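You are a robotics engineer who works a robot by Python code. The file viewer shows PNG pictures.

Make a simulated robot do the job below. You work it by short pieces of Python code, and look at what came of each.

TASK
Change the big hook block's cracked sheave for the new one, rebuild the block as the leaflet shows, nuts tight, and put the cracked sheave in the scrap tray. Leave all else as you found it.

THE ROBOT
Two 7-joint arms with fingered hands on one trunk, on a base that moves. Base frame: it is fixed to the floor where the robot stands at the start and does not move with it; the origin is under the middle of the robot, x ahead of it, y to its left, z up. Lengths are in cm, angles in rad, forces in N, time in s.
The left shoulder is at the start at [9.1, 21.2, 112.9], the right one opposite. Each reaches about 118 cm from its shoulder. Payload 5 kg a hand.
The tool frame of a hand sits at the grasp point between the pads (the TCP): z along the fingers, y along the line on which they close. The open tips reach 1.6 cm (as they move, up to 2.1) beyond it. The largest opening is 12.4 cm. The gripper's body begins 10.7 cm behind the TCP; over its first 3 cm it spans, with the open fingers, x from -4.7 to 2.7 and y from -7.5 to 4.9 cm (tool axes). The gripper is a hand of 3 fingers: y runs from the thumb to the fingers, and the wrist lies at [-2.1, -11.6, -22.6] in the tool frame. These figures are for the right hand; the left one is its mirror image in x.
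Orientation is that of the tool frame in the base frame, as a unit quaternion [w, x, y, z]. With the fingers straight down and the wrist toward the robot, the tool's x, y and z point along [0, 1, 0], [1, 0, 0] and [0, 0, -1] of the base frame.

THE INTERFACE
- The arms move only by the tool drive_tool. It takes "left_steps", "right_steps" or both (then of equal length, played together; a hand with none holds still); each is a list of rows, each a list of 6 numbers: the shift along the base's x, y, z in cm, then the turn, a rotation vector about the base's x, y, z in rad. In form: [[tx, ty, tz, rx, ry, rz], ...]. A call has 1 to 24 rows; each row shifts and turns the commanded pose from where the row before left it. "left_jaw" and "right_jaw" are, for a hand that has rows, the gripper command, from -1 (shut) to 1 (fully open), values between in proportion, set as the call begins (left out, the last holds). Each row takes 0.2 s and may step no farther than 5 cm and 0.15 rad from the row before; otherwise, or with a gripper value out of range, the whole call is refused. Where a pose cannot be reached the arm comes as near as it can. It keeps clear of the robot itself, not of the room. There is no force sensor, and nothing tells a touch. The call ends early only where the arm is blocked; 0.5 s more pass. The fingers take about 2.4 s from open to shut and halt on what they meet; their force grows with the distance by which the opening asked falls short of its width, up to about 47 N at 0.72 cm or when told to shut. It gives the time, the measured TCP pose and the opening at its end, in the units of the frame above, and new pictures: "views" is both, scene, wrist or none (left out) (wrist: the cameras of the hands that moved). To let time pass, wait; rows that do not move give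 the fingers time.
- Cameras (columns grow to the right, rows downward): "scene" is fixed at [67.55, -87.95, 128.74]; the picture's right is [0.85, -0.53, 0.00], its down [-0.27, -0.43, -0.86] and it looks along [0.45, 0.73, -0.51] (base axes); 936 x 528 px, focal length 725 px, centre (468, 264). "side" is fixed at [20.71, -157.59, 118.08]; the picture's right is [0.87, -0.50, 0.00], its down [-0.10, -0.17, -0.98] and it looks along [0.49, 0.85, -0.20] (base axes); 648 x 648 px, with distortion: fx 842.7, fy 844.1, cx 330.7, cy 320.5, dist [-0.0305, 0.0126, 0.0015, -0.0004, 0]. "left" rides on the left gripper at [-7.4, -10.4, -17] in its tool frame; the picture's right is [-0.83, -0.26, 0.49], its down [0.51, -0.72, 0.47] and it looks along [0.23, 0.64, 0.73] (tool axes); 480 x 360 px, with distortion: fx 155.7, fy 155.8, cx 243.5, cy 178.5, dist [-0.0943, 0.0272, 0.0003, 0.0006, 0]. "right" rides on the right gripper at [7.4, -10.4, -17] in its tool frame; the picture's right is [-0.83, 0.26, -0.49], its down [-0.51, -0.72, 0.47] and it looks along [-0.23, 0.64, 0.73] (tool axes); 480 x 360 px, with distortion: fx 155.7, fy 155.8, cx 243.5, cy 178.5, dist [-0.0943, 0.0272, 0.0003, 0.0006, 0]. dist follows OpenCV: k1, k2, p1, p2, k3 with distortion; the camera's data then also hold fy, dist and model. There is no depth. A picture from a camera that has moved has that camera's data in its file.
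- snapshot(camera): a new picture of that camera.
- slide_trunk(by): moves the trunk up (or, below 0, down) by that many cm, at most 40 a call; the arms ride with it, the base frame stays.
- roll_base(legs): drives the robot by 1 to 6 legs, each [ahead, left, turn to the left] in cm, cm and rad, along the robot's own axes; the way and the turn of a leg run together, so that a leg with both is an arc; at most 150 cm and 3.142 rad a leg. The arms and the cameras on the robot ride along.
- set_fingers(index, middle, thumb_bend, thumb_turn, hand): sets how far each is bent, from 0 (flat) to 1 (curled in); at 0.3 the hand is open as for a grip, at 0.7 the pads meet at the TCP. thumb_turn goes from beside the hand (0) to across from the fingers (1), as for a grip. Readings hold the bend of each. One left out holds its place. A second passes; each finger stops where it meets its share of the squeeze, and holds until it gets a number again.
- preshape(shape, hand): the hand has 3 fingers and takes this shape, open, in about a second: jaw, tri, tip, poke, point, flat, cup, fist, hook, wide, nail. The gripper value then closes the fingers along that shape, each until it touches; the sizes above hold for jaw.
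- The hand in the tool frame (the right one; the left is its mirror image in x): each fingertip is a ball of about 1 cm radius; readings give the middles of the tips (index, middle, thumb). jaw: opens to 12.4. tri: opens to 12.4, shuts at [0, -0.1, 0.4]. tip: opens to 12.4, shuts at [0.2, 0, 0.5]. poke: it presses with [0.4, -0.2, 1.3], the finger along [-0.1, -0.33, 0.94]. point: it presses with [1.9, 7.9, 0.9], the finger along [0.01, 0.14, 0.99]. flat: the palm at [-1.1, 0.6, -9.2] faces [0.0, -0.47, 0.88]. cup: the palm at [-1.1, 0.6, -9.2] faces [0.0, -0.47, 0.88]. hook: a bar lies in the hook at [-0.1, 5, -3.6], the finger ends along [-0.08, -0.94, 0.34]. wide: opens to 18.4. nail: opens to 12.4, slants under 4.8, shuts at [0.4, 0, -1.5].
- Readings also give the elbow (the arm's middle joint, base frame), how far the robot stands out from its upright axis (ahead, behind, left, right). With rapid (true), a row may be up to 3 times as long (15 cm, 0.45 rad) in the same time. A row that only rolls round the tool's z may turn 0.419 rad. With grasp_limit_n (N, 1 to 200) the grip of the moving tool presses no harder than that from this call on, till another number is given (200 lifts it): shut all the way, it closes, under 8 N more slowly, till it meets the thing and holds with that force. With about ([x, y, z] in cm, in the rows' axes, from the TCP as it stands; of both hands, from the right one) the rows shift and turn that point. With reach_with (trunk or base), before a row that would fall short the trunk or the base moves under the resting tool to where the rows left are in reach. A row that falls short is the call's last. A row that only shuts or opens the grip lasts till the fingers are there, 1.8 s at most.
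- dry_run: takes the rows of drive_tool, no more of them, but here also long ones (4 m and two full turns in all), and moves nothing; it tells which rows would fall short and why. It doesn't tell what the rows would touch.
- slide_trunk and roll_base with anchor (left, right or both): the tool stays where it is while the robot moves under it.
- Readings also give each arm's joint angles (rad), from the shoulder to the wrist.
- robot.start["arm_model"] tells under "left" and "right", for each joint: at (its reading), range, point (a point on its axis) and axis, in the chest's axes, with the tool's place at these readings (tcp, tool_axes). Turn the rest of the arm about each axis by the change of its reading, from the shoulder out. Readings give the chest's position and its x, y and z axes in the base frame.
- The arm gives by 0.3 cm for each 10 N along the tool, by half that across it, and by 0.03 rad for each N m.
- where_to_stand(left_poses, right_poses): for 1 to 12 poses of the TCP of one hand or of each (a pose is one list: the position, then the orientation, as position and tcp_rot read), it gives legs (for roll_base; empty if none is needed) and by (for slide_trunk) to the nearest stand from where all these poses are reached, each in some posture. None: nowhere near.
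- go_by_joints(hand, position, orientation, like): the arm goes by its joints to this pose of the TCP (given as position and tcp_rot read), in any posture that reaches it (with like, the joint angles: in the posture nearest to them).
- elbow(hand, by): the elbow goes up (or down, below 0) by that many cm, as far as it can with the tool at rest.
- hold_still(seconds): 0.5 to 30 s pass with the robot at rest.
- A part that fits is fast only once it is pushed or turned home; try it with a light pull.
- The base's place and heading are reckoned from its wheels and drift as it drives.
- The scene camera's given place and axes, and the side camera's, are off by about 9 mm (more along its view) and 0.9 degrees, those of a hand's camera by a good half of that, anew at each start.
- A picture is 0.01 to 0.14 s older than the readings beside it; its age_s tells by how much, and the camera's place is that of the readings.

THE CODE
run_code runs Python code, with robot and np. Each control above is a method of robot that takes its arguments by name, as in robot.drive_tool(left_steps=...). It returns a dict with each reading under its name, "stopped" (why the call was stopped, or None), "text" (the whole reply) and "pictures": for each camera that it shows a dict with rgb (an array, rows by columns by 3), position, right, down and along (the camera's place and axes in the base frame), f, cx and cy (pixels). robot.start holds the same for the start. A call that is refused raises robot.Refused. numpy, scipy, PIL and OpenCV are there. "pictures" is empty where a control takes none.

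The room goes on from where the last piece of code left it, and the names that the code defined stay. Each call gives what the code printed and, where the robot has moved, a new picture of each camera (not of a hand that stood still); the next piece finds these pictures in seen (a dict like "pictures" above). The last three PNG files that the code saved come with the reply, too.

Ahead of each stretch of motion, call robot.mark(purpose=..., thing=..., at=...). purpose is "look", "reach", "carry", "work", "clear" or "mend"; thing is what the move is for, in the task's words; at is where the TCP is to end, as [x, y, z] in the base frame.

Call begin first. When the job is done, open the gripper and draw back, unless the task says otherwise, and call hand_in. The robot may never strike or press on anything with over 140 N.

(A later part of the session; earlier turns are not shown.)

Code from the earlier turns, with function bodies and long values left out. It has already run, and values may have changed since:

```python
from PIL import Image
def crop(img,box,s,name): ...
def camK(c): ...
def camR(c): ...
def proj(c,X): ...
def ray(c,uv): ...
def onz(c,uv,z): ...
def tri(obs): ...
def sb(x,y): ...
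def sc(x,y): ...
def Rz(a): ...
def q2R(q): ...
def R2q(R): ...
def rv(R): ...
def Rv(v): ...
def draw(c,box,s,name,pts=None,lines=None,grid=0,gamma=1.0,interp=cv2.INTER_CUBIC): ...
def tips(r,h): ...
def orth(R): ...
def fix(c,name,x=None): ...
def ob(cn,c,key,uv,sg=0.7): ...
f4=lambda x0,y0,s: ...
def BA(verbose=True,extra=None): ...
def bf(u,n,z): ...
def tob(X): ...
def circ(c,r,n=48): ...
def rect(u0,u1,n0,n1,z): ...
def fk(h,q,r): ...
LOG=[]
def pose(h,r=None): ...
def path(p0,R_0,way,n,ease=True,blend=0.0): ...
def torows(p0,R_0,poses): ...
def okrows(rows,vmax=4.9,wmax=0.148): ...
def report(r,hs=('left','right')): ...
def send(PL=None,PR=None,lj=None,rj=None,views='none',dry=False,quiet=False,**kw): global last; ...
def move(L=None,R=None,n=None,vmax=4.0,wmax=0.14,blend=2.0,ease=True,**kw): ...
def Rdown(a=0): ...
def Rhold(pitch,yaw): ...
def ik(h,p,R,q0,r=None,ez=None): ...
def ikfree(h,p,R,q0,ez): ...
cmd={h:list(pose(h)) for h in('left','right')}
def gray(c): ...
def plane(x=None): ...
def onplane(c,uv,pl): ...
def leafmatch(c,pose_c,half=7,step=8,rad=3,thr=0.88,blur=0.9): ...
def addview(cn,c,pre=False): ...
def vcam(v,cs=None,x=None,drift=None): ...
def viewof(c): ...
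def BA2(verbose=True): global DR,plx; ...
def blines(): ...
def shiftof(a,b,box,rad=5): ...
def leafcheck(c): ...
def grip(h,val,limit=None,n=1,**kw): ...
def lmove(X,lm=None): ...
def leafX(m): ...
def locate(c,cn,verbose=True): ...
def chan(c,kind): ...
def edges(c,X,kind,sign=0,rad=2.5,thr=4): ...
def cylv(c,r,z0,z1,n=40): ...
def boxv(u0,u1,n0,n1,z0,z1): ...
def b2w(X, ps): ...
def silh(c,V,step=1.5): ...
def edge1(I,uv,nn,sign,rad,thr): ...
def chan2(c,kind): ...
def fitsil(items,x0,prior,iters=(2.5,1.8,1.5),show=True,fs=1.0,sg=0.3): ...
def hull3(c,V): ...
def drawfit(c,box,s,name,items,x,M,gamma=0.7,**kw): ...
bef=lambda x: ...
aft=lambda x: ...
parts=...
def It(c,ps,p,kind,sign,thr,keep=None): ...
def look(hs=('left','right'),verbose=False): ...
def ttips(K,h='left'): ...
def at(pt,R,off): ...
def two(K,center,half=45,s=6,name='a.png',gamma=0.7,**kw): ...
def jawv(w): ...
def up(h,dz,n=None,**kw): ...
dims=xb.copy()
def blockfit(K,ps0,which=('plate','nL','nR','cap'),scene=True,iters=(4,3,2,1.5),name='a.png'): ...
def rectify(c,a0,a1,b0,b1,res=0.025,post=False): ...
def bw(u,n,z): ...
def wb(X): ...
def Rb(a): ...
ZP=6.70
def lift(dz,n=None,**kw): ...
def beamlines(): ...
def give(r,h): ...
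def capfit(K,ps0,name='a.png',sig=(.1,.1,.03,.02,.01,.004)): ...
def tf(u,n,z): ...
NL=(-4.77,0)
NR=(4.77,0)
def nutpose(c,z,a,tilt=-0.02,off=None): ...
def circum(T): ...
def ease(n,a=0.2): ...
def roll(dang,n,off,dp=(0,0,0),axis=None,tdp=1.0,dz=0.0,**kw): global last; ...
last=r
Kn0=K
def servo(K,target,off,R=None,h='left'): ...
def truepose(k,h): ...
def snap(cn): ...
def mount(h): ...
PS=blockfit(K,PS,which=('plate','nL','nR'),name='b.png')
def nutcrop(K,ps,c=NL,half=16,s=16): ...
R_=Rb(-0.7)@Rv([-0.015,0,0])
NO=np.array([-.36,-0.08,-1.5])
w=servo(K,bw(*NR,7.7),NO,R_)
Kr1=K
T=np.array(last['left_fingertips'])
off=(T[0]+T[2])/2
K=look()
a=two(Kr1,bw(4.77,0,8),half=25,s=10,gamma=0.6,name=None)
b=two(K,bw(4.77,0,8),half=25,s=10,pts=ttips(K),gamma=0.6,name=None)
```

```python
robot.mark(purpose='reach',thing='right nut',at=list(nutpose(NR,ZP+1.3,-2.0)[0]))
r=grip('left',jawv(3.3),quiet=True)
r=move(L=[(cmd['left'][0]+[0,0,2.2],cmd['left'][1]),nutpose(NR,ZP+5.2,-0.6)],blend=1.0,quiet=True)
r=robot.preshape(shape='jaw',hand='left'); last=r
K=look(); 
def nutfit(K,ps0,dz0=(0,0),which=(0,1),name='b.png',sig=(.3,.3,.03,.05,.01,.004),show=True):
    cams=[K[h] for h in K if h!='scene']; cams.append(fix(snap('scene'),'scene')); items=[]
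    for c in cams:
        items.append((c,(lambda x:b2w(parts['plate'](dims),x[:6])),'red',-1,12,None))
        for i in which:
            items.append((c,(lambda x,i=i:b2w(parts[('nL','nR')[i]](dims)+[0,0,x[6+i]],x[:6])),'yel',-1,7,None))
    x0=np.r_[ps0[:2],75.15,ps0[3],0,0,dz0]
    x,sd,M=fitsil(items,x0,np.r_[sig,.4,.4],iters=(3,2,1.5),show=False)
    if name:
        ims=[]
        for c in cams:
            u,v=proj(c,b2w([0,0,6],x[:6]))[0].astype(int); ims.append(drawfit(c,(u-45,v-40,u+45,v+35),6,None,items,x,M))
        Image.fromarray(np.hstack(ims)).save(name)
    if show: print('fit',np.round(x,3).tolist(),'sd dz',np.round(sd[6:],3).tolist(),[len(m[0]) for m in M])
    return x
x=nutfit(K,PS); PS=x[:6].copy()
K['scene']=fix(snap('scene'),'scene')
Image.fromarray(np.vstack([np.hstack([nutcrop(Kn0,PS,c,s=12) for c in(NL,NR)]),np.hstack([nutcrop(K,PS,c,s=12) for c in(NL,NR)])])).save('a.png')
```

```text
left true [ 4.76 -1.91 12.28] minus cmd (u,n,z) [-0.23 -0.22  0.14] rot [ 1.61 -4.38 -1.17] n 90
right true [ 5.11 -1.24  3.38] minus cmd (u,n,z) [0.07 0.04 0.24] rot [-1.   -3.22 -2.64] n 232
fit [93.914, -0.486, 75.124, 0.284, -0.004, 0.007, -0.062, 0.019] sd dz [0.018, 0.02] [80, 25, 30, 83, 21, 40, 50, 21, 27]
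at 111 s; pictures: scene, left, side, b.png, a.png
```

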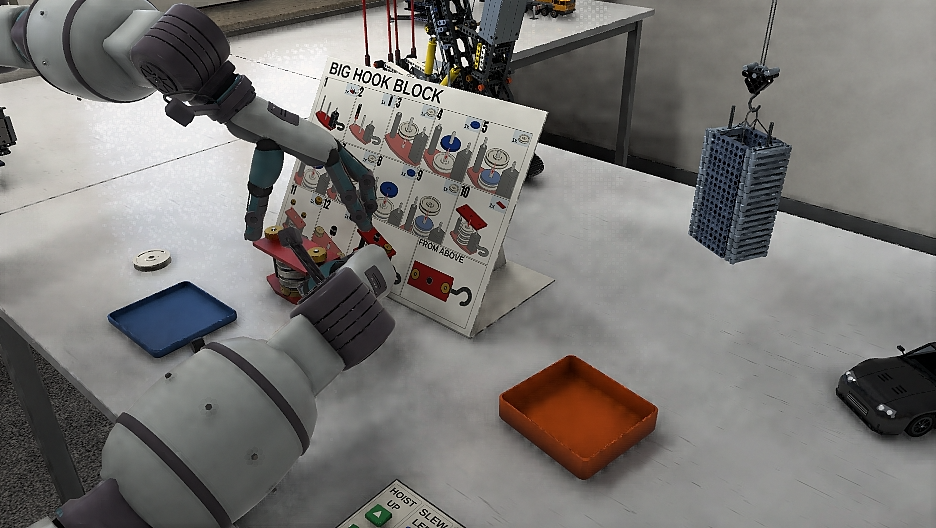

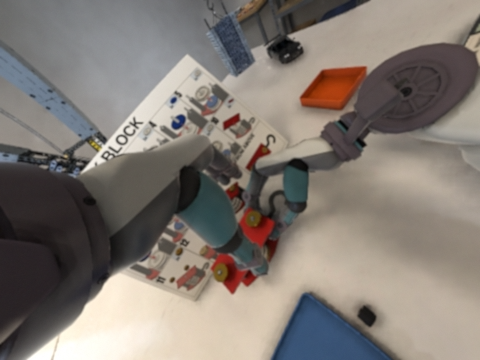

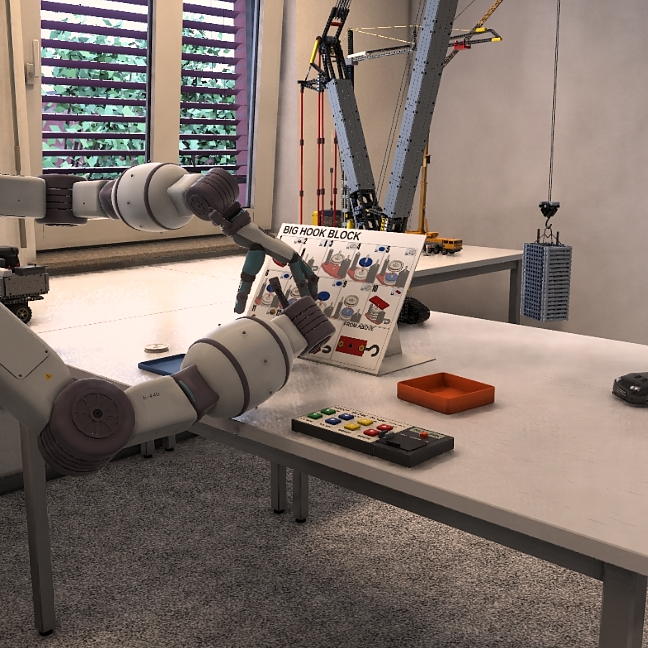

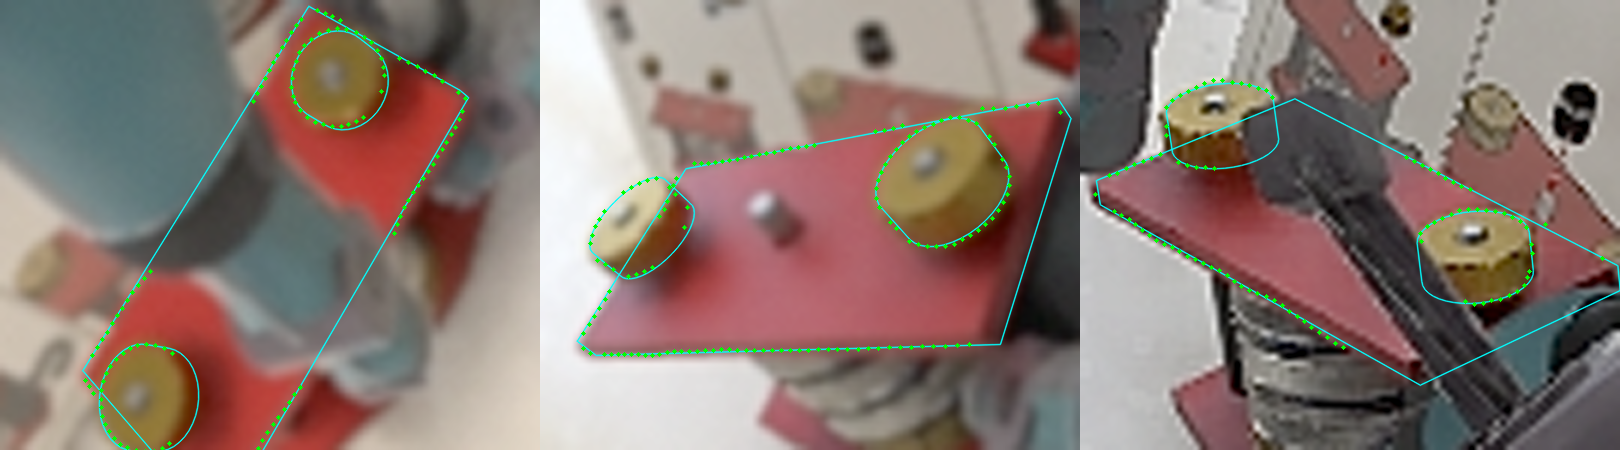

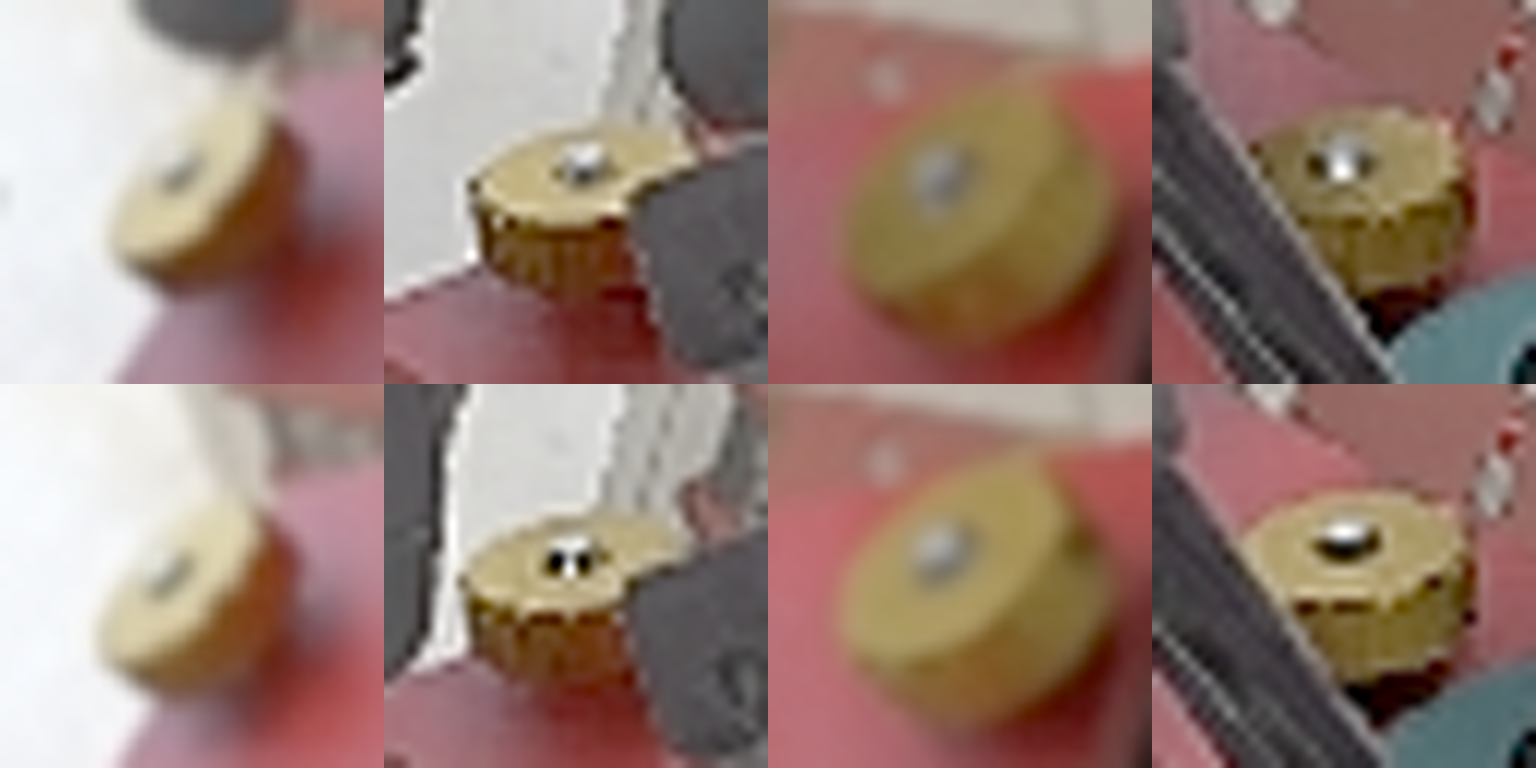

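```python
OFF=np.array([-0.17,0.12,0.2])
NUTO=np.array([0.37,0.10,0.48])
def rollrows(dang,n,dp=(0,0,0),pre=0,post=0,a=0.25):
    rows=[[0.]*6]*pre; s0=0
    for s in ease(n,a):
        rows=rows+[[float(v) for v in np.r_[np.array(dp)*(s-s0),0,0,dang*(s-s0)]]]; s0=s
    return rows+[[0.]*6]*post
def roll2(dang,n,off,dp=(0,0,0),pre=0,quiet=True,**kw):
    global last
    p0,R_=cmd['left']; ab=R_@np.array(off,float); c1=p0+ab+np.array(dp)
    r=robot.drive_tool(left_steps=rollrows(dang,n,dp,pre),about=[float(v) for v in ab],views='none',**kw); last=r
    R1=Rz(dang)@R_; cmd['left']=[c1-R1@np.array(off,float),R1]
    LOG.append((r,{h:[x.copy() for x in cmd[h]] for h in cmd}))
    if r['stopped']: print('STOPPED',r['text'])
    if not quiet: report(r,['left'])
    return r
def psi(): 
    y=cmd['left'][1][:,1]; return np.arctan2(y[1],y[0])-PS[3]
def brief(tag):
    r=last; print(tag,'t',r['t'],'w',r['left_grip_width'],'err',np.array(r['left_position'])-cmd['left'][0],'tips',r['left_fingertips'],'z',wb(tips(r,'left'))[:,2],'q6',r['left_joint angles'][5],'elb',r['left_elbow'][2])
def centre(): return cmd['left'][0]+OFF+cmd['left'][1]@NUTO
A0,A1=-2.05,0.5
r=move(L=[nutpose(NR,ZP+3.2,-1.7),nutpose(NR,ZP+2.6,A0),nutpose(NR,ZP+1.2,A0)],lj=jawv(3.2),blend=0.6,quiet=True); brief('at')
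robot.mark(purpose='work',thing='right nut (unscrew)',at=list(cmd['left'][0]))
for i in range(2):
    r=grip('left',jawv(1.65),limit=12,quiet=True); brief('shut')
    r=roll2(A1-A0,14,NUTO); brief('turned')
    r=roll2(A0-A1,11,NUTO,pre=2,left_jaw=jawv(3.2)); brief('back')
K=look(['right']); x=nutfit(K,PS); K['scene']=fix(snap('scene'),'scene')
two(K,bw(4.77,0,8),half=25,s=10,pts=tips(last,'left'),gamma=0.6)
```

```text
at t 116.1 w 3.01 err [-0.27  0.25  0.13] tips [[-0.78, 2.51, 0.49], [1.57, 2.51, 0.45], [-0.03, -2.59, 0.4]] z [7.87 7.92 7.85] q6 -1.319 elb 103.21
shut t 117.2 w 2.25 err [-0.29  0.19  0.02] tips [[-0.87, 1.74, 0.42], [1.57, 1.89, 0.38], [-0.1, -1.84, 0.32]] z [7.81 7.85 7.84] q6 -1.319 elb 103.17
turned t 120.5 w 2.06 err [-0.2   0.09  0.03] tips [[-0.92, 1.5, 0.43], [1.55, 1.82, 0.5], [-0.13, -1.98, 0.34]] z [7.82 7.72 7.84] q6 -1.854 elb 104.31
back t 124.5 w 3.21 err [-0.15  0.21  0.11] tips [[-0.95, 2.55, 0.45], [1.64, 2.49, 0.38], [-0.08, -2.58, 0.23]] z [7.9  7.97 8.  ] q6 -1.3 elb 104.18
shut t 125.6 w 2.16 err [-0.04  0.11  0.09] tips [[-0.86, 1.89, 0.5], [1.58, 1.87, 0.44], [0.02, -1.83, 0.33]] z [7.81 7.87 7.9 ] q6 -1.3 elb 104.18
turned t 128.8 w 1.83 err [-0.21  0.08  0.19] tips [[-0.87, 1.76, 0.42], [1.56, 1.77, 0.47], [-0.01, -1.87, 0.32]] z [8.01 7.91 8.01] q6 -1.812 elb 106.58
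back t 132.8 w 3.07 err [-0.2   0.16  0.31] tips [[-0.94, 2.54, 0.48], [1.49, 2.57, 0.5], [-0.01, -2.71, 0.43]] z [8.07 8.05 7.99] q6 -1.269 elb 105.22
right true [ 5.08 -1.23  3.35] minus cmd (u,n,z) [0.04 0.05 0.21] rot [-0.92 -2.91 -4.02] n 196
fit [94.053, -0.142, 74.961, 0.272, 0.01, -0.0, -0.011, 0.025] sd dz [0.02, 0.035] [51, 22, 0, 43, 21, 4]
at 133 s; pictures: scene, left, side, b.png, a.png
```

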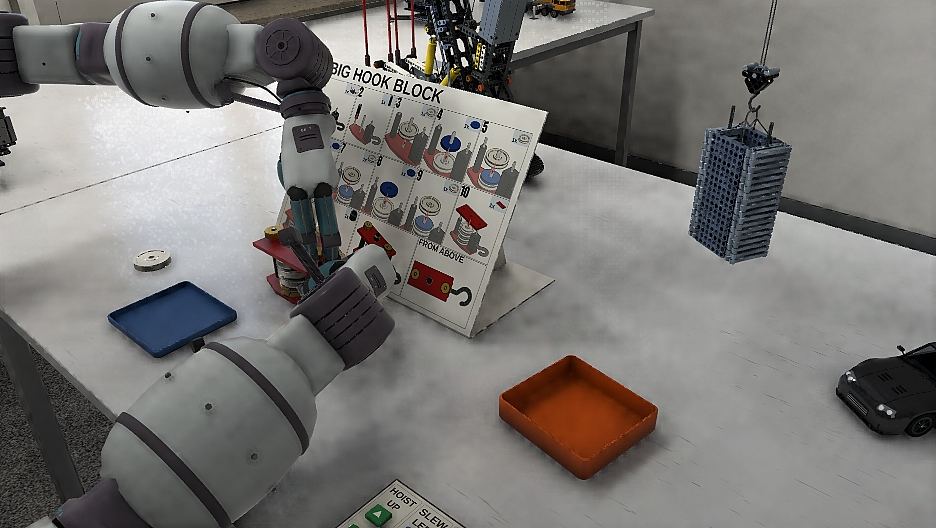

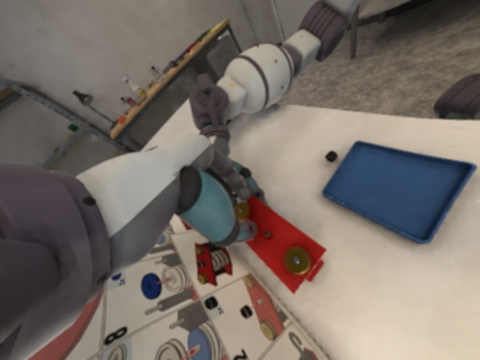

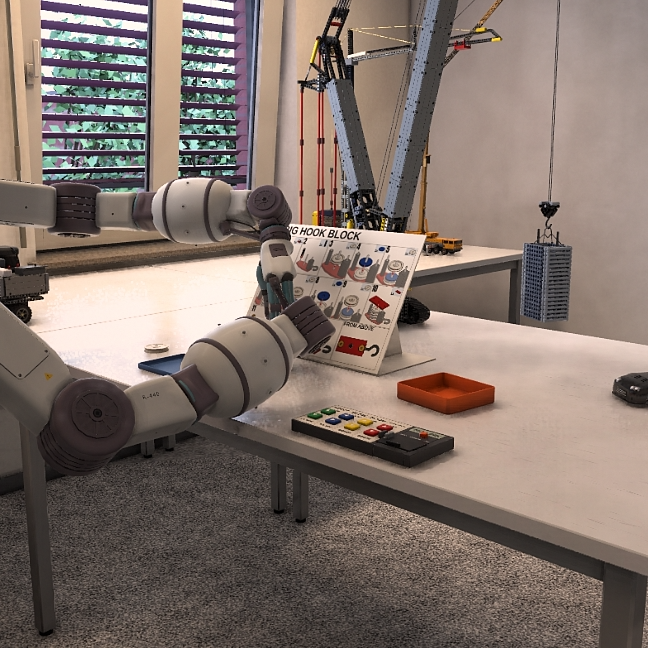

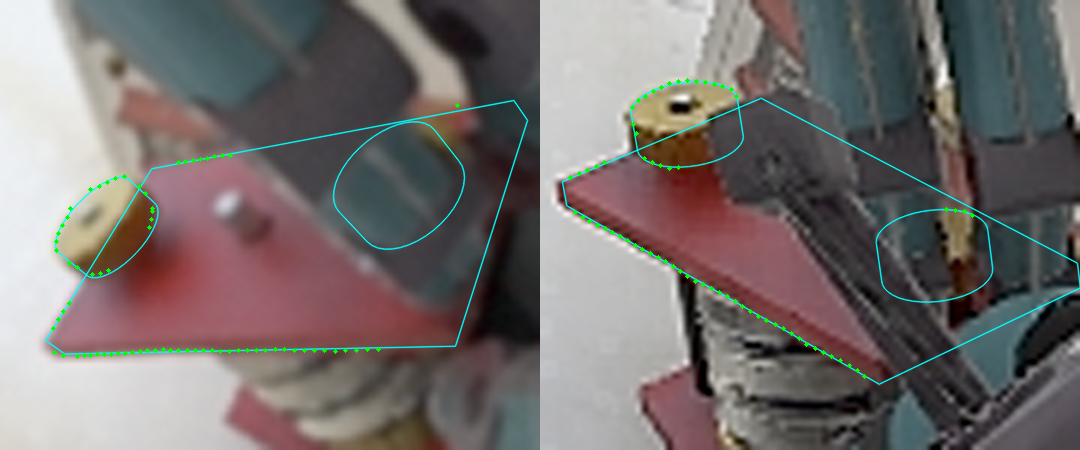

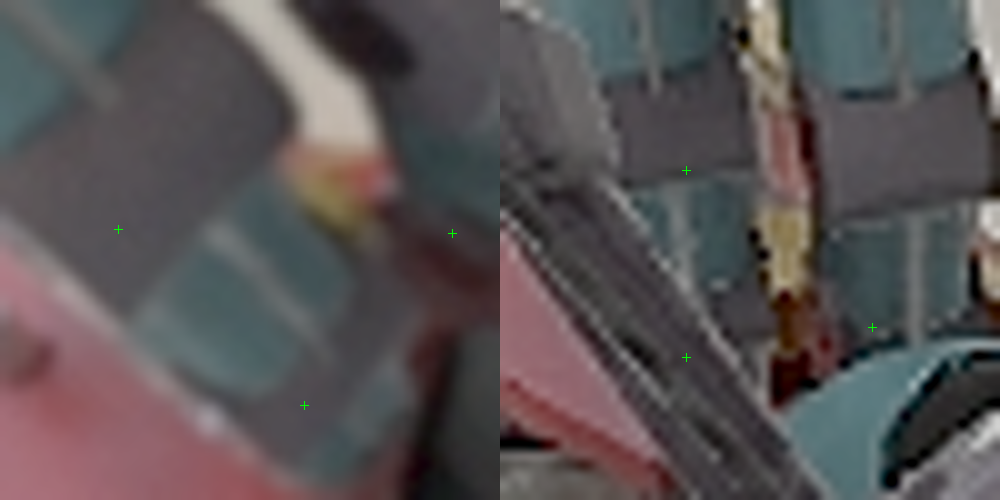

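```python
r=grip('left',jawv(1.65),limit=12,quiet=True); brief('shut')
r=roll2(-0.75-A0,8,NUTO); brief('turned')
K=look(); x=nutfit(K,PS,dz0=(0,0.1)); K['scene']=fix(snap('scene'),'scene')
a=two(Kr1,bw(4.77,0,8),half=20,s=12,gamma=0.6,name=None);b=two(K,bw(4.77,0,8),half=20,s=12,gamma=0.6,name=None)
Image.fromarray(np.vstack([a,b])).save('a.png')
```

```text
shut t 134.2 w 2.14 err [-0.24  0.18  0.08] tips [[-0.85, 1.87, 0.36], [1.66, 1.85, 0.45], [-0.02, -1.83, 0.33]] z [7.95 7.85 7.88] q6 -1.271 elb 105.22
turned t 136.2 w 1.96 err [-0.16  0.15  0.07] tips [[-0.95, 1.72, 0.44], [1.51, 1.82, 0.53], [-0.06, -1.94, 0.23]] z [7.87 7.76 7.97] q6 -0.97 elb 110.32
left true [ 4.75 -1.67  8.39] minus cmd (u,n,z) [-0.29 -0.13  0.27] rot [-1.14 -5.54  1.47] n 125
right true [ 5.16 -1.21  3.36] minus cmd (u,n,z) [0.12 0.07 0.22] rot [-1.04 -2.58 -2.15] n 220
fit [93.995, -0.279, 74.945, 0.296, 0.0, 0.023, -0.002, 0.254] sd dz [0.022, 0.03] [101, 25, 13, 50, 9, 32, 47, 17, 20]
at 136 s; pictures: scene, left, side, b.png, a.png
```

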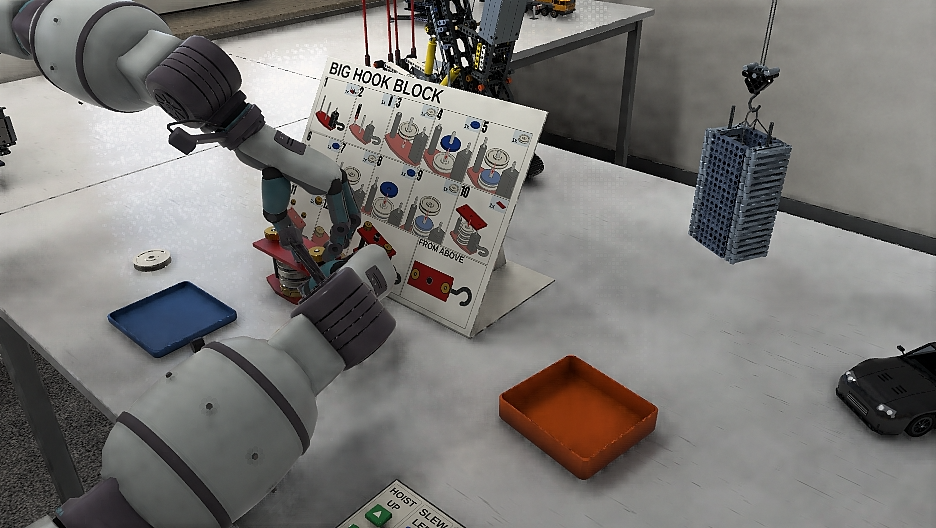

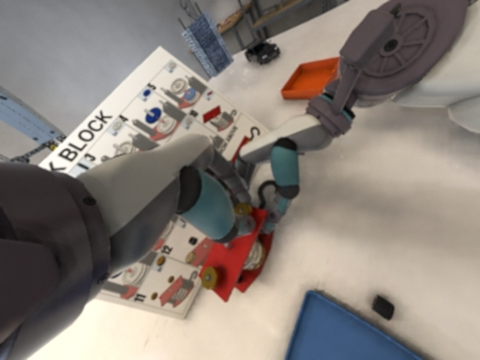

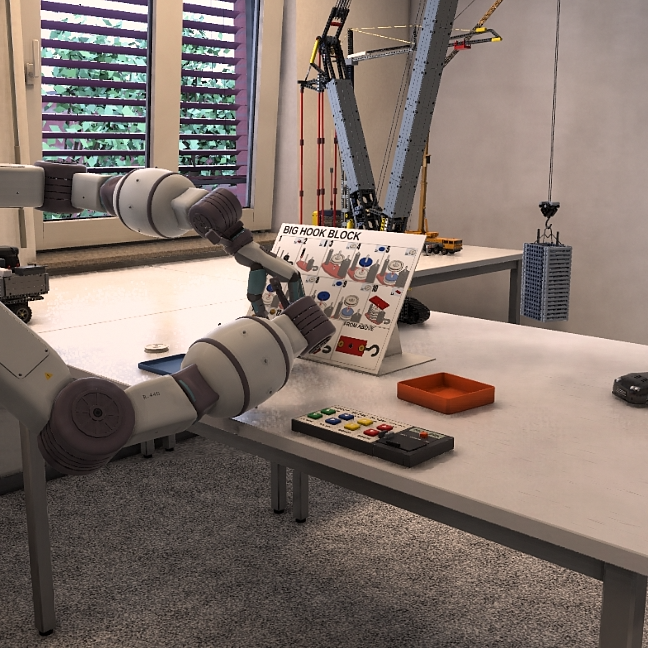

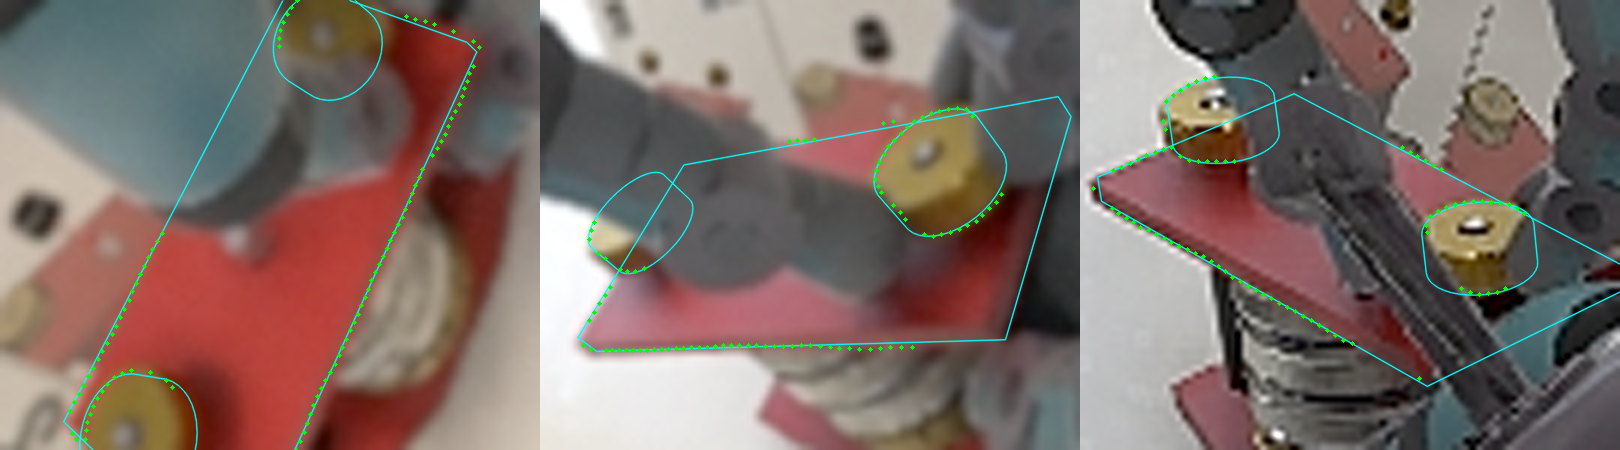

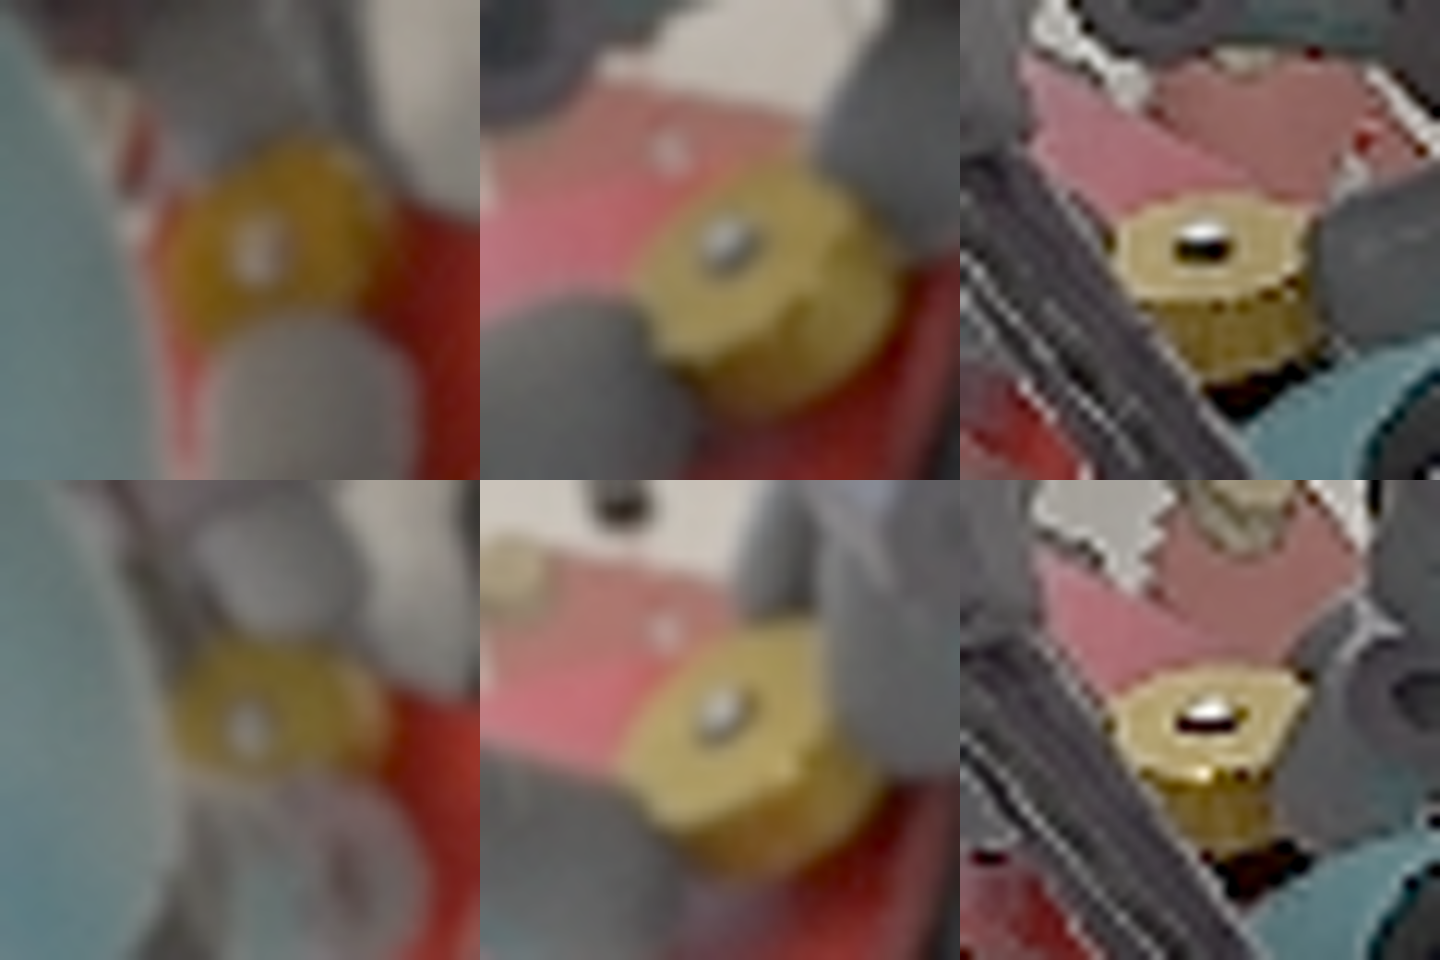

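```python
PITCH=0.23; turned=7.6
def stroke_to(a,n=None,sign=1):
    global turned
    d=a-psi_c[0]; psi_c[0]=a; turned+=d
    return roll2(d,n or max(5,int(abs(d)/0.19)+1),NUTO,dp=(0,0,PITCH*d/(2*np.pi)))
def back_to(a,w=3.2):
    d=a-psi_c[0]; psi_c[0]=a
    return roll2(d,max(5,int(abs(d)/0.235)+1),NUTO,pre=2,left_jaw=jawv(w))
psi_c=[-0.75]
stroke_to(A1); brief('turned')
for i in range(2):
    back_to(A0); grip('left',jawv(1.65),limit=12,quiet=True); stroke_to(A1 if i==0 else -0.75); brief('turned')
K=look(); x=nutfit(K,PS,dz0=(0,0.45),sig=(.3,.3,.01,.05,.005,.002)); K['scene']=fix(snap('scene'),'scene'); print(turned/2/np.pi)
a=two(Kr1,bw(4.77,0,8),half=20,s=12,gamma=0.6,name=None);b=two(K,bw(4.77,0,8),half=20,s=12,gamma=0.6,name=None)
Image.fromarray(np.vstack([a,b])).save('a.png')
```

```text
turned t 138.1 w 1.97 err [-0.21  0.06  0.16] tips [[-0.99, 1.67, 0.45], [1.51, 1.82, 0.53], [0.09, -1.95, 0.36]] z [8.   7.87 7.99] q6 -1.765 elb 109.13
turned t 146.6 w 1.93 err [-0.19  0.17  0.  ] tips [[-0.9, 1.57, 0.39], [1.55, 1.82, 0.37], [0.1, -2.02, 0.32]] z [7.98 7.95 7.97] q6 -1.766 elb 108.98
turned t 154.4 w 1.96 err [-0.28  0.09  0.05] tips [[-0.81, 1.95, 0.41], [1.48, 1.63, 0.41], [0.04, -1.88, 0.32]] z [8.07 8.03 8.05] q6 -0.988 elb 109.52
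left true [ 4.75 -1.73  8.5 ] minus cmd (u,n,z) [-0.3  -0.2   0.19] rot [-0.99 -3.23 -1.03] n 120
right true [ 5.16 -1.23  3.31] minus cmd (u,n,z) [0.12 0.05 0.17] rot [-1.75 -2.1  -2.15] n 217
fit [93.899, -0.553, 75.137, 0.277, -0.004, 0.001, -0.06, 0.128] sd dz [0.021, 0.023] [103, 26, 11, 49, 8, 29, 46, 16, 20]
2.0212677772670706
at 154 s; pictures: scene, side, b.png, a.png
```

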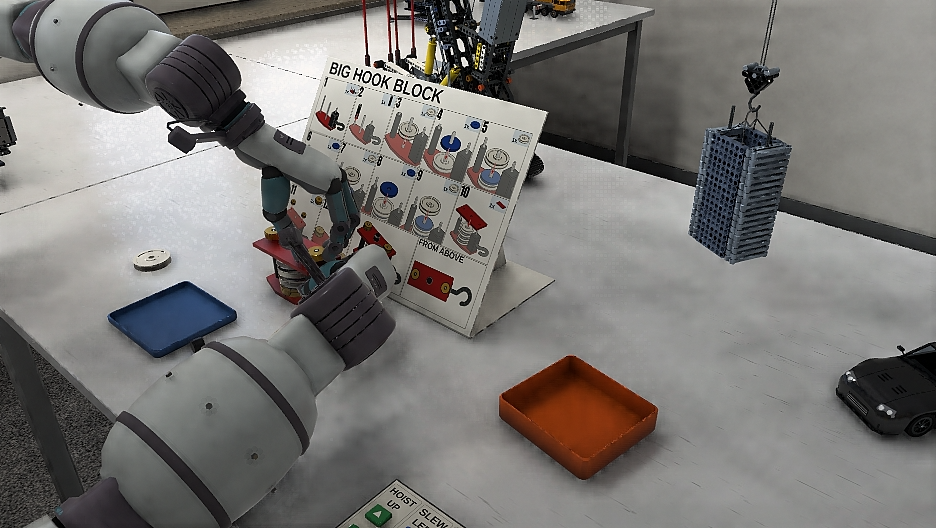

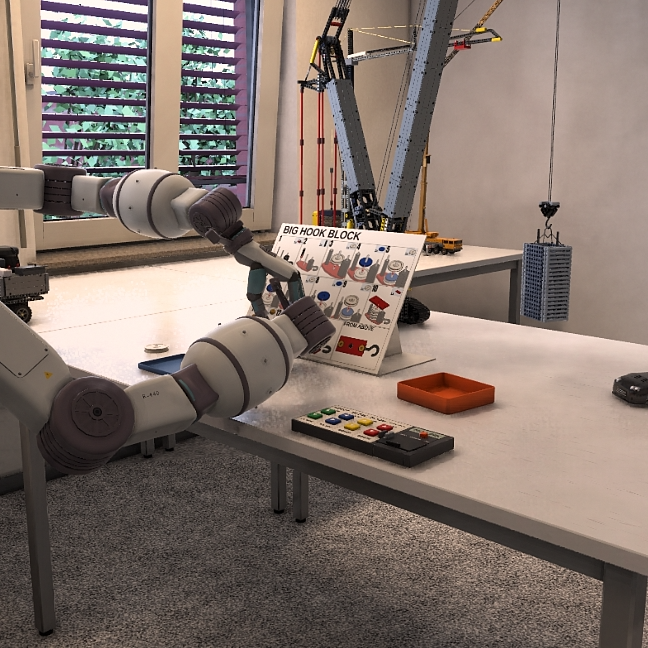

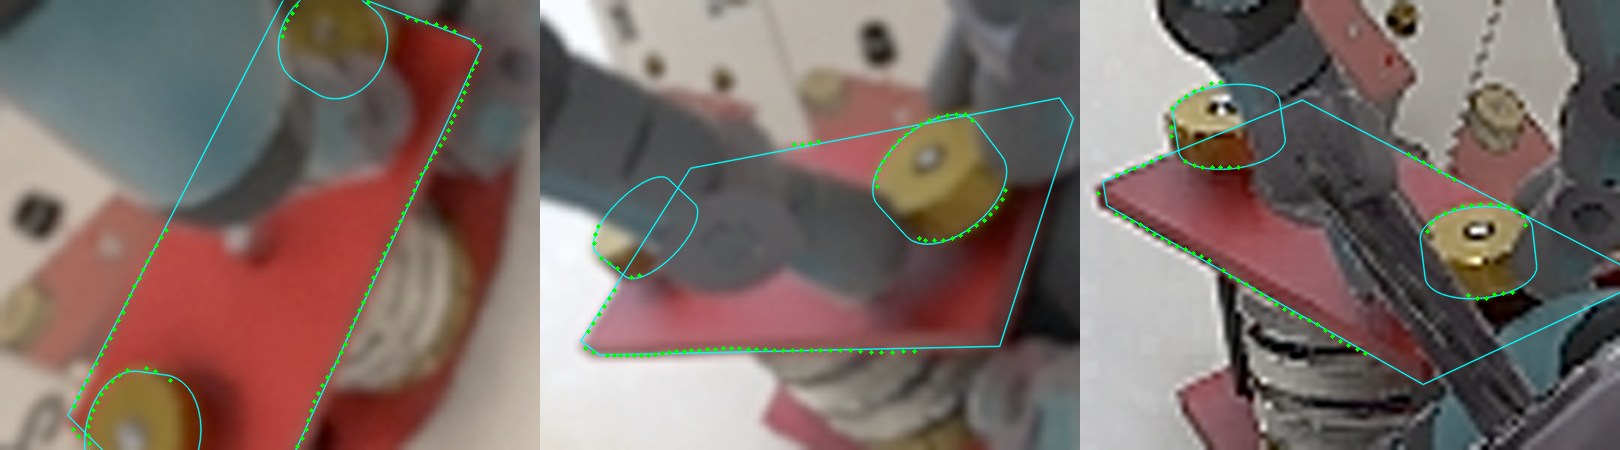

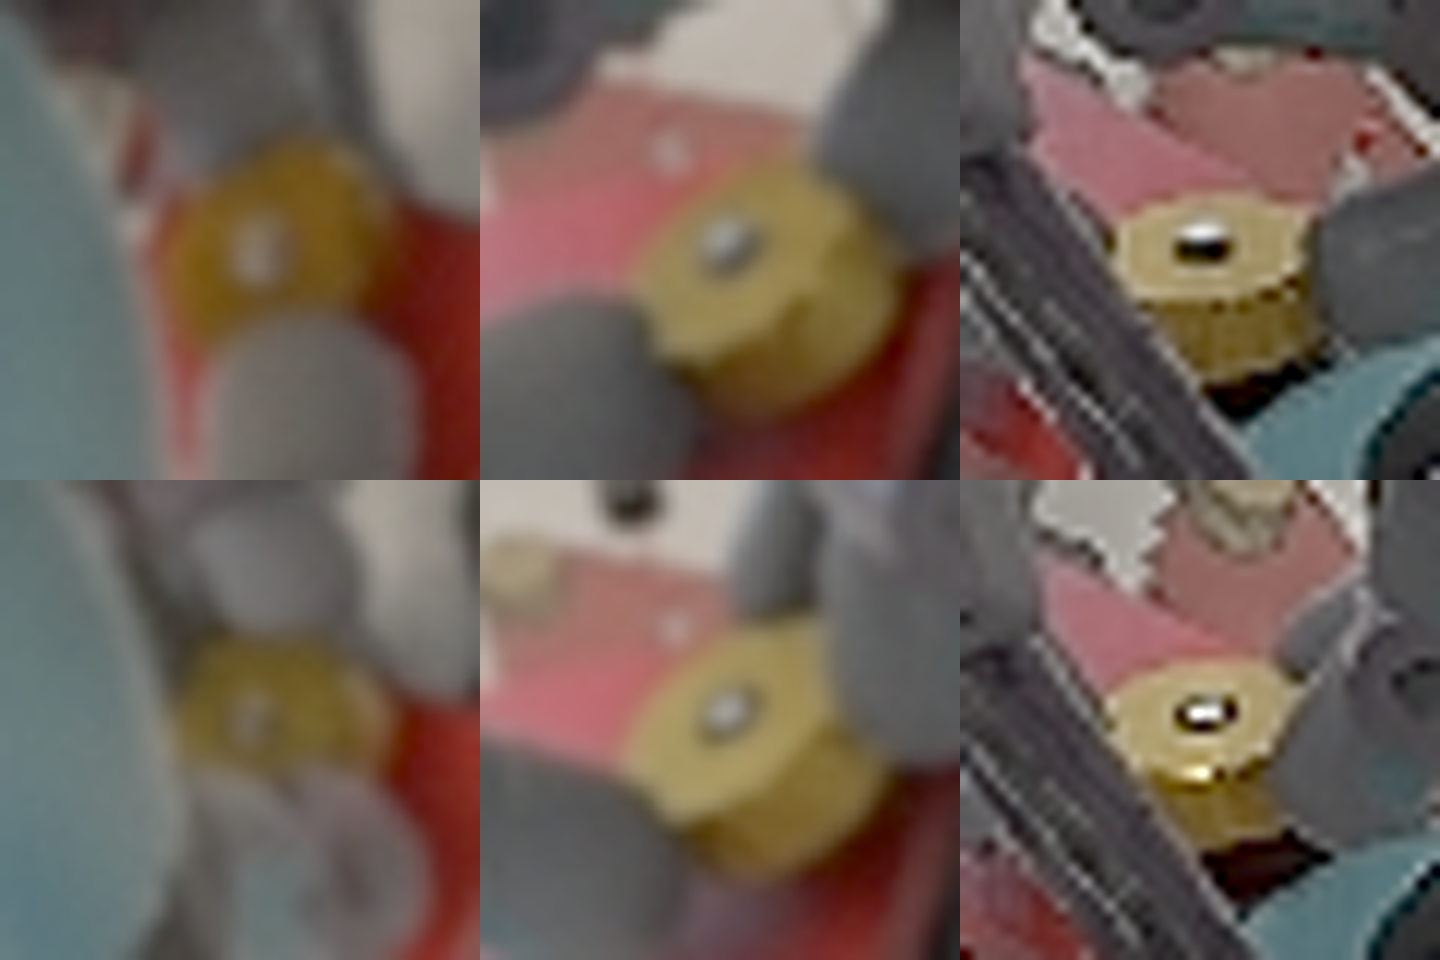

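```python
Kp0=K
r=up('left',0.5,n=3)
K=look(); x=nutfit(K,PS,dz0=(0,0.3),sig=(.3,.3,.01,.05,.005,.002)); K['scene']=fix(snap('scene'),'scene')
a=two(Kp0,bw(4.77,0,8),half=20,s=12,gamma=0.6,name=None);b=two(K,bw(4.77,0,8),half=20,s=12,gamma=0.6,name=None)
Image.fromarray(np.vstack([a,b])).save('a.png')
```

```text
t 155.5 stopped None
left pos [94.87 -5.29 83.74] blk [ 4.73 -1.79  8.59] err [-0.34  0.22 -0.22] rot err(mrad) [ 0.42  0.56 -2.08] w 1.76 
   tips [[-0.81, 1.95, 0.41], [1.59, 1.77, 0.49], [-0.1, -1.87, 0.34]] bend [0.64, 0.65, 0.65, 1.0] elb [62.88, 39.93, 109.81] q [2.089, 0.482, -1.613, 1.6, 1.045, -0.993, 0.81]
left true [ 4.7  -1.72  8.73] minus cmd (u,n,z) [-0.34 -0.18 -0.08] rot [ 2.21 -3.79 -3.42] n 119
right true [ 5.17 -1.2   3.3 ] minus cmd (u,n,z) [0.13 0.08 0.16] rot [-1.62 -2.32 -2.09] n 220
fit [93.965, -0.317, 74.98, 0.285, -0.006, 0.012, -0.014, 0.231] sd dz [0.02, 0.031] [102, 21, 7, 47, 8, 32, 44, 16, 19]
at 156 s; pictures: scene, side, b.png, a.png
```

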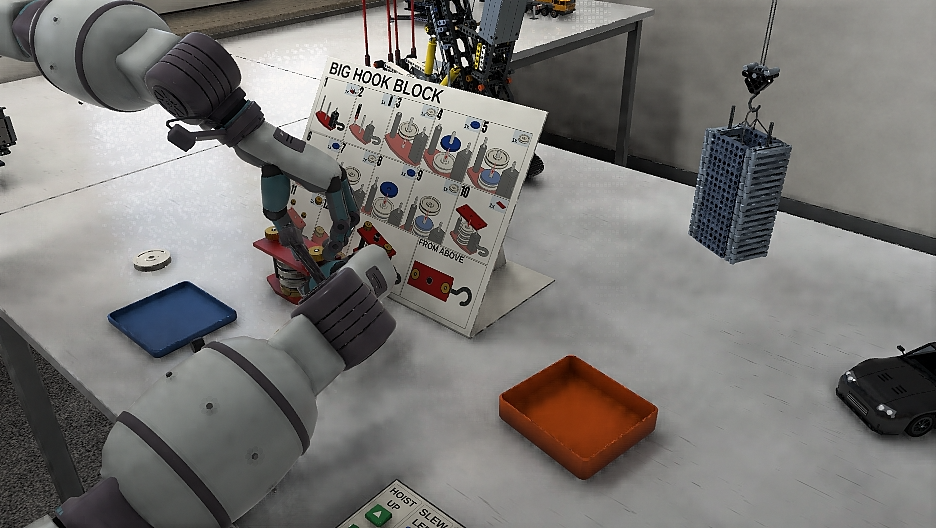

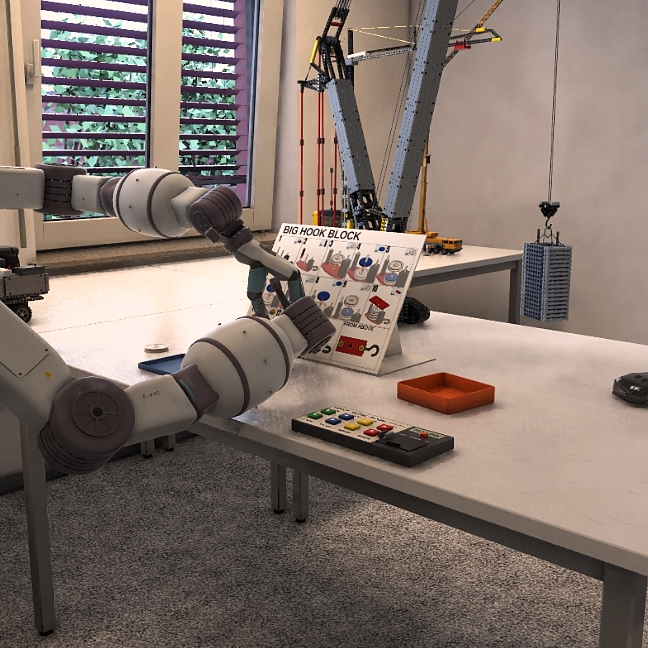

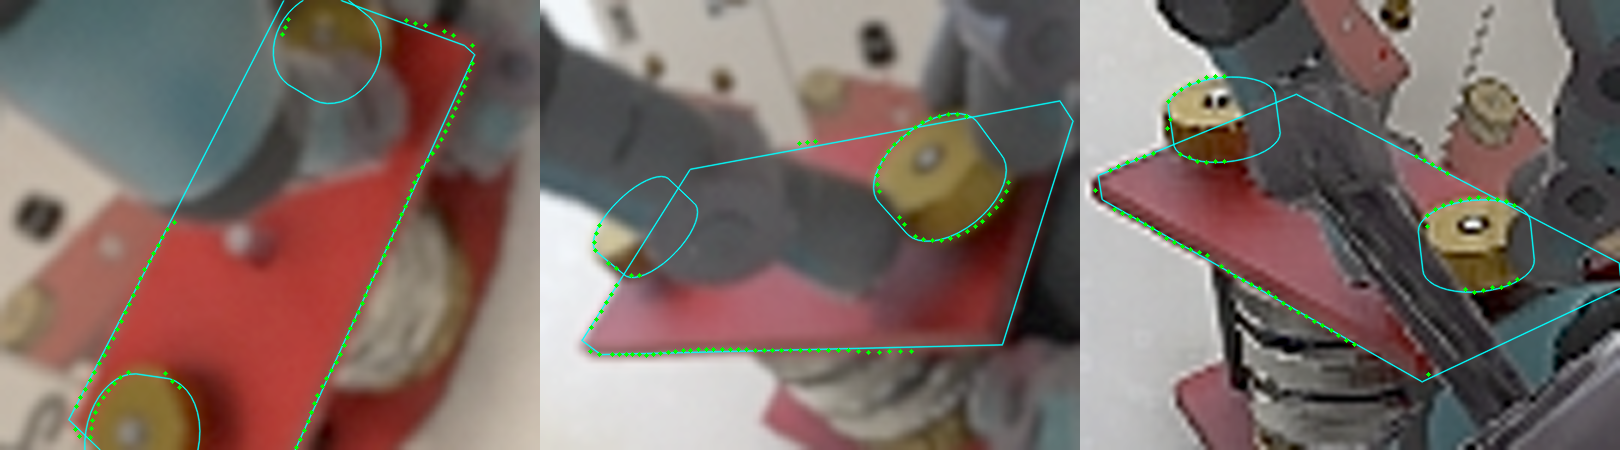

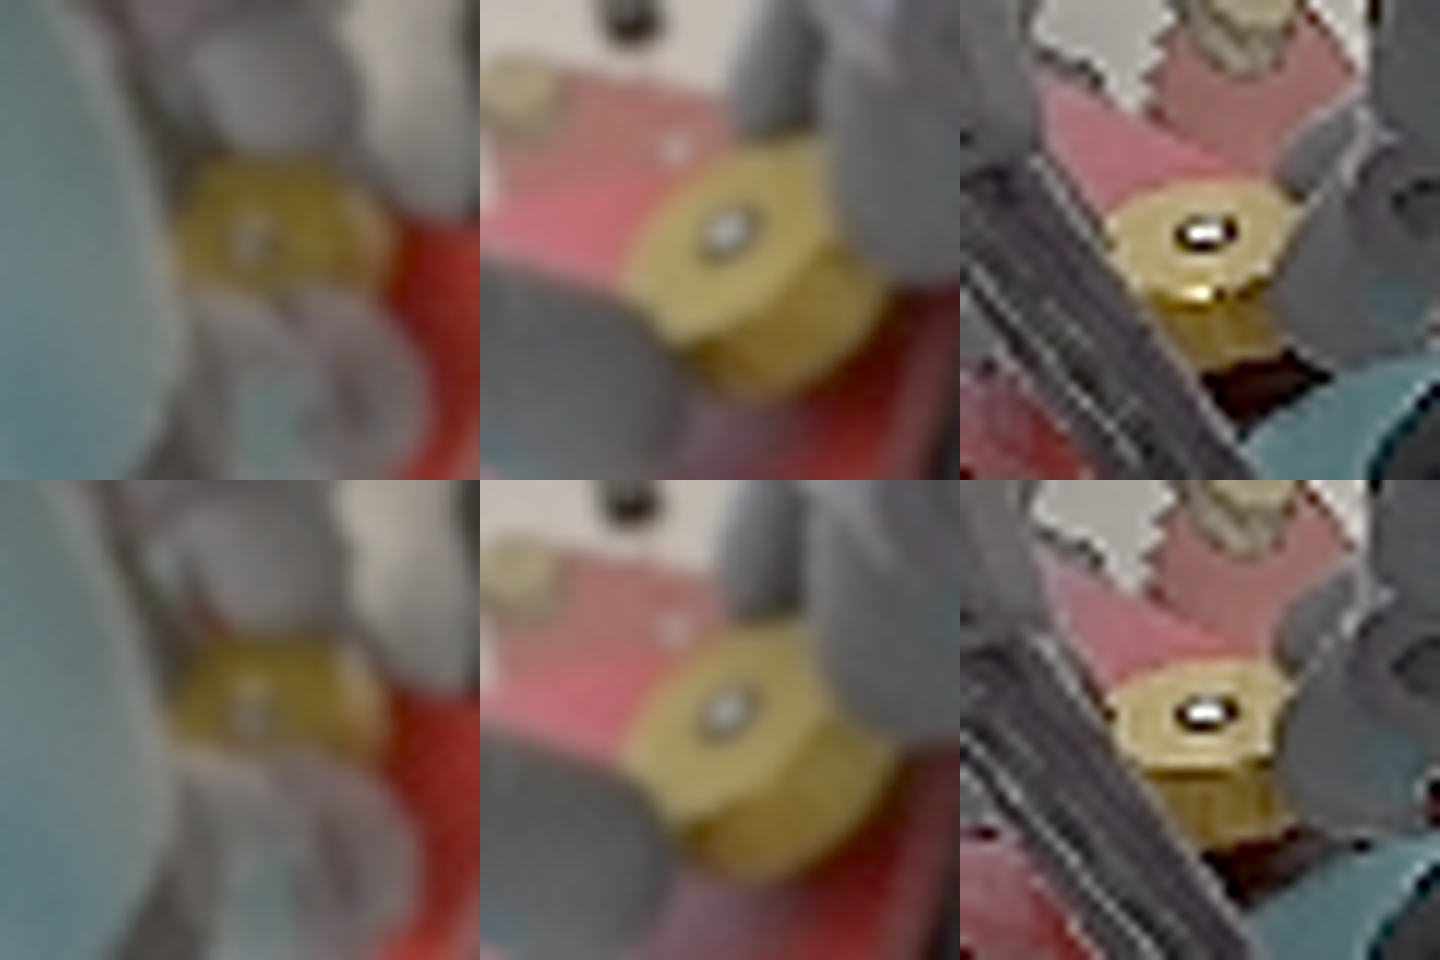

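```python
PITCH=0.1; A0,A1=-2.15,0.72
def back_to(a,w=3.2,dp=(0,0,0)):
    d=a-psi_c[0]; psi_c[0]=a
    return roll2(d,max(5,int(abs(d)/0.25)+1),NUTO,dp=dp,pre=1,left_jaw=jawv(w))
def stroke_to(a,n=None,shut=True,w=1.65,limit=12,dp=(0,0,0)):
    global turned
    d=a-psi_c[0]; psi_c[0]=a; turned+=d
    if shut: grip('left',jawv(w),limit=limit,quiet=True)
    return roll2(d,n or max(5,int(abs(d)/0.22)+1),NUTO,dp=np.array(dp)+[0,0,PITCH*d/(2*np.pi)])
stroke_to(A1,shut=False,dp=(0,0,-0.45)); brief('turned')
back_to(A0,dp=(0.08,-0.03,-0.17)); stroke_to(A1); brief('turned')
back_to(A0); stroke_to(-0.75); brief('turned')
def pulltest(c=NR,dz=0.5):
    Ka=look(['right']); Ka['scene']=fix(snap('scene'),'scene'); e0=last['left_position'][2]-cmd['left'][0][2]
    r=up('left',dz,n=2,quiet=True)
    Kb=look(['right']); Kb['scene']=fix(snap('scene'),'scene'); e1=last['left_position'][2]-cmd['left'][0][2]
    print('turns',round(turned/2/np.pi,2),'give',round(e0,2),round(e1,2),'w',last['left_grip_width'])
    ln=[circ(bw(*c,8.03),1.27)]
    Image.fromarray(np.hstack([two(k,bw(*c,8),half=17,s=11,gamma=0.6,name=None,lines=ln) for k in(Ka,Kb)])).save('a.png'); return Ka,Kb
Ka,Kb=pulltest()
```

```text
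turned t 157.4 w 1.89 err [-0.29  0.07  0.53] tips [[-0.88, 1.78, 0.42], [1.61, 1.72, 0.38], [0.06, -1.98, 0.3]] z [8.59 8.58 8.65] q6 -1.881 elb 108.57
turned t 166.5 w 2.08 err [-0.25  0.16  0.01] tips [[-0.95, 1.48, 0.41], [1.5, 1.84, 0.39], [0.15, -1.99, 0.29]] z [7.97 7.95 8.  ] q6 -1.894 elb 107.86
turned t 173.9 w 1.91 err [-0.16  0.24  0.06] tips [[-0.9, 1.64, 0.49], [1.54, 1.71, 0.36], [0.01, -1.94, 0.29]] z [7.96 8.07 8.06] q6 -1.1 elb 103.93
right true [ 5.1  -1.21  3.31] minus cmd (u,n,z) [0.06 0.07 0.17] rot [-1.54 -6.27 -1.92] n 219
right true [ 5.14 -1.18  3.25] minus cmd (u,n,z) [0.1  0.11 0.1 ] rot [-1.81 -3.86 -2.51] n 220
turns 2.93 give 0.06 -0.4 w 1.92
at 175 s; pictures: scene, side, a.png
```

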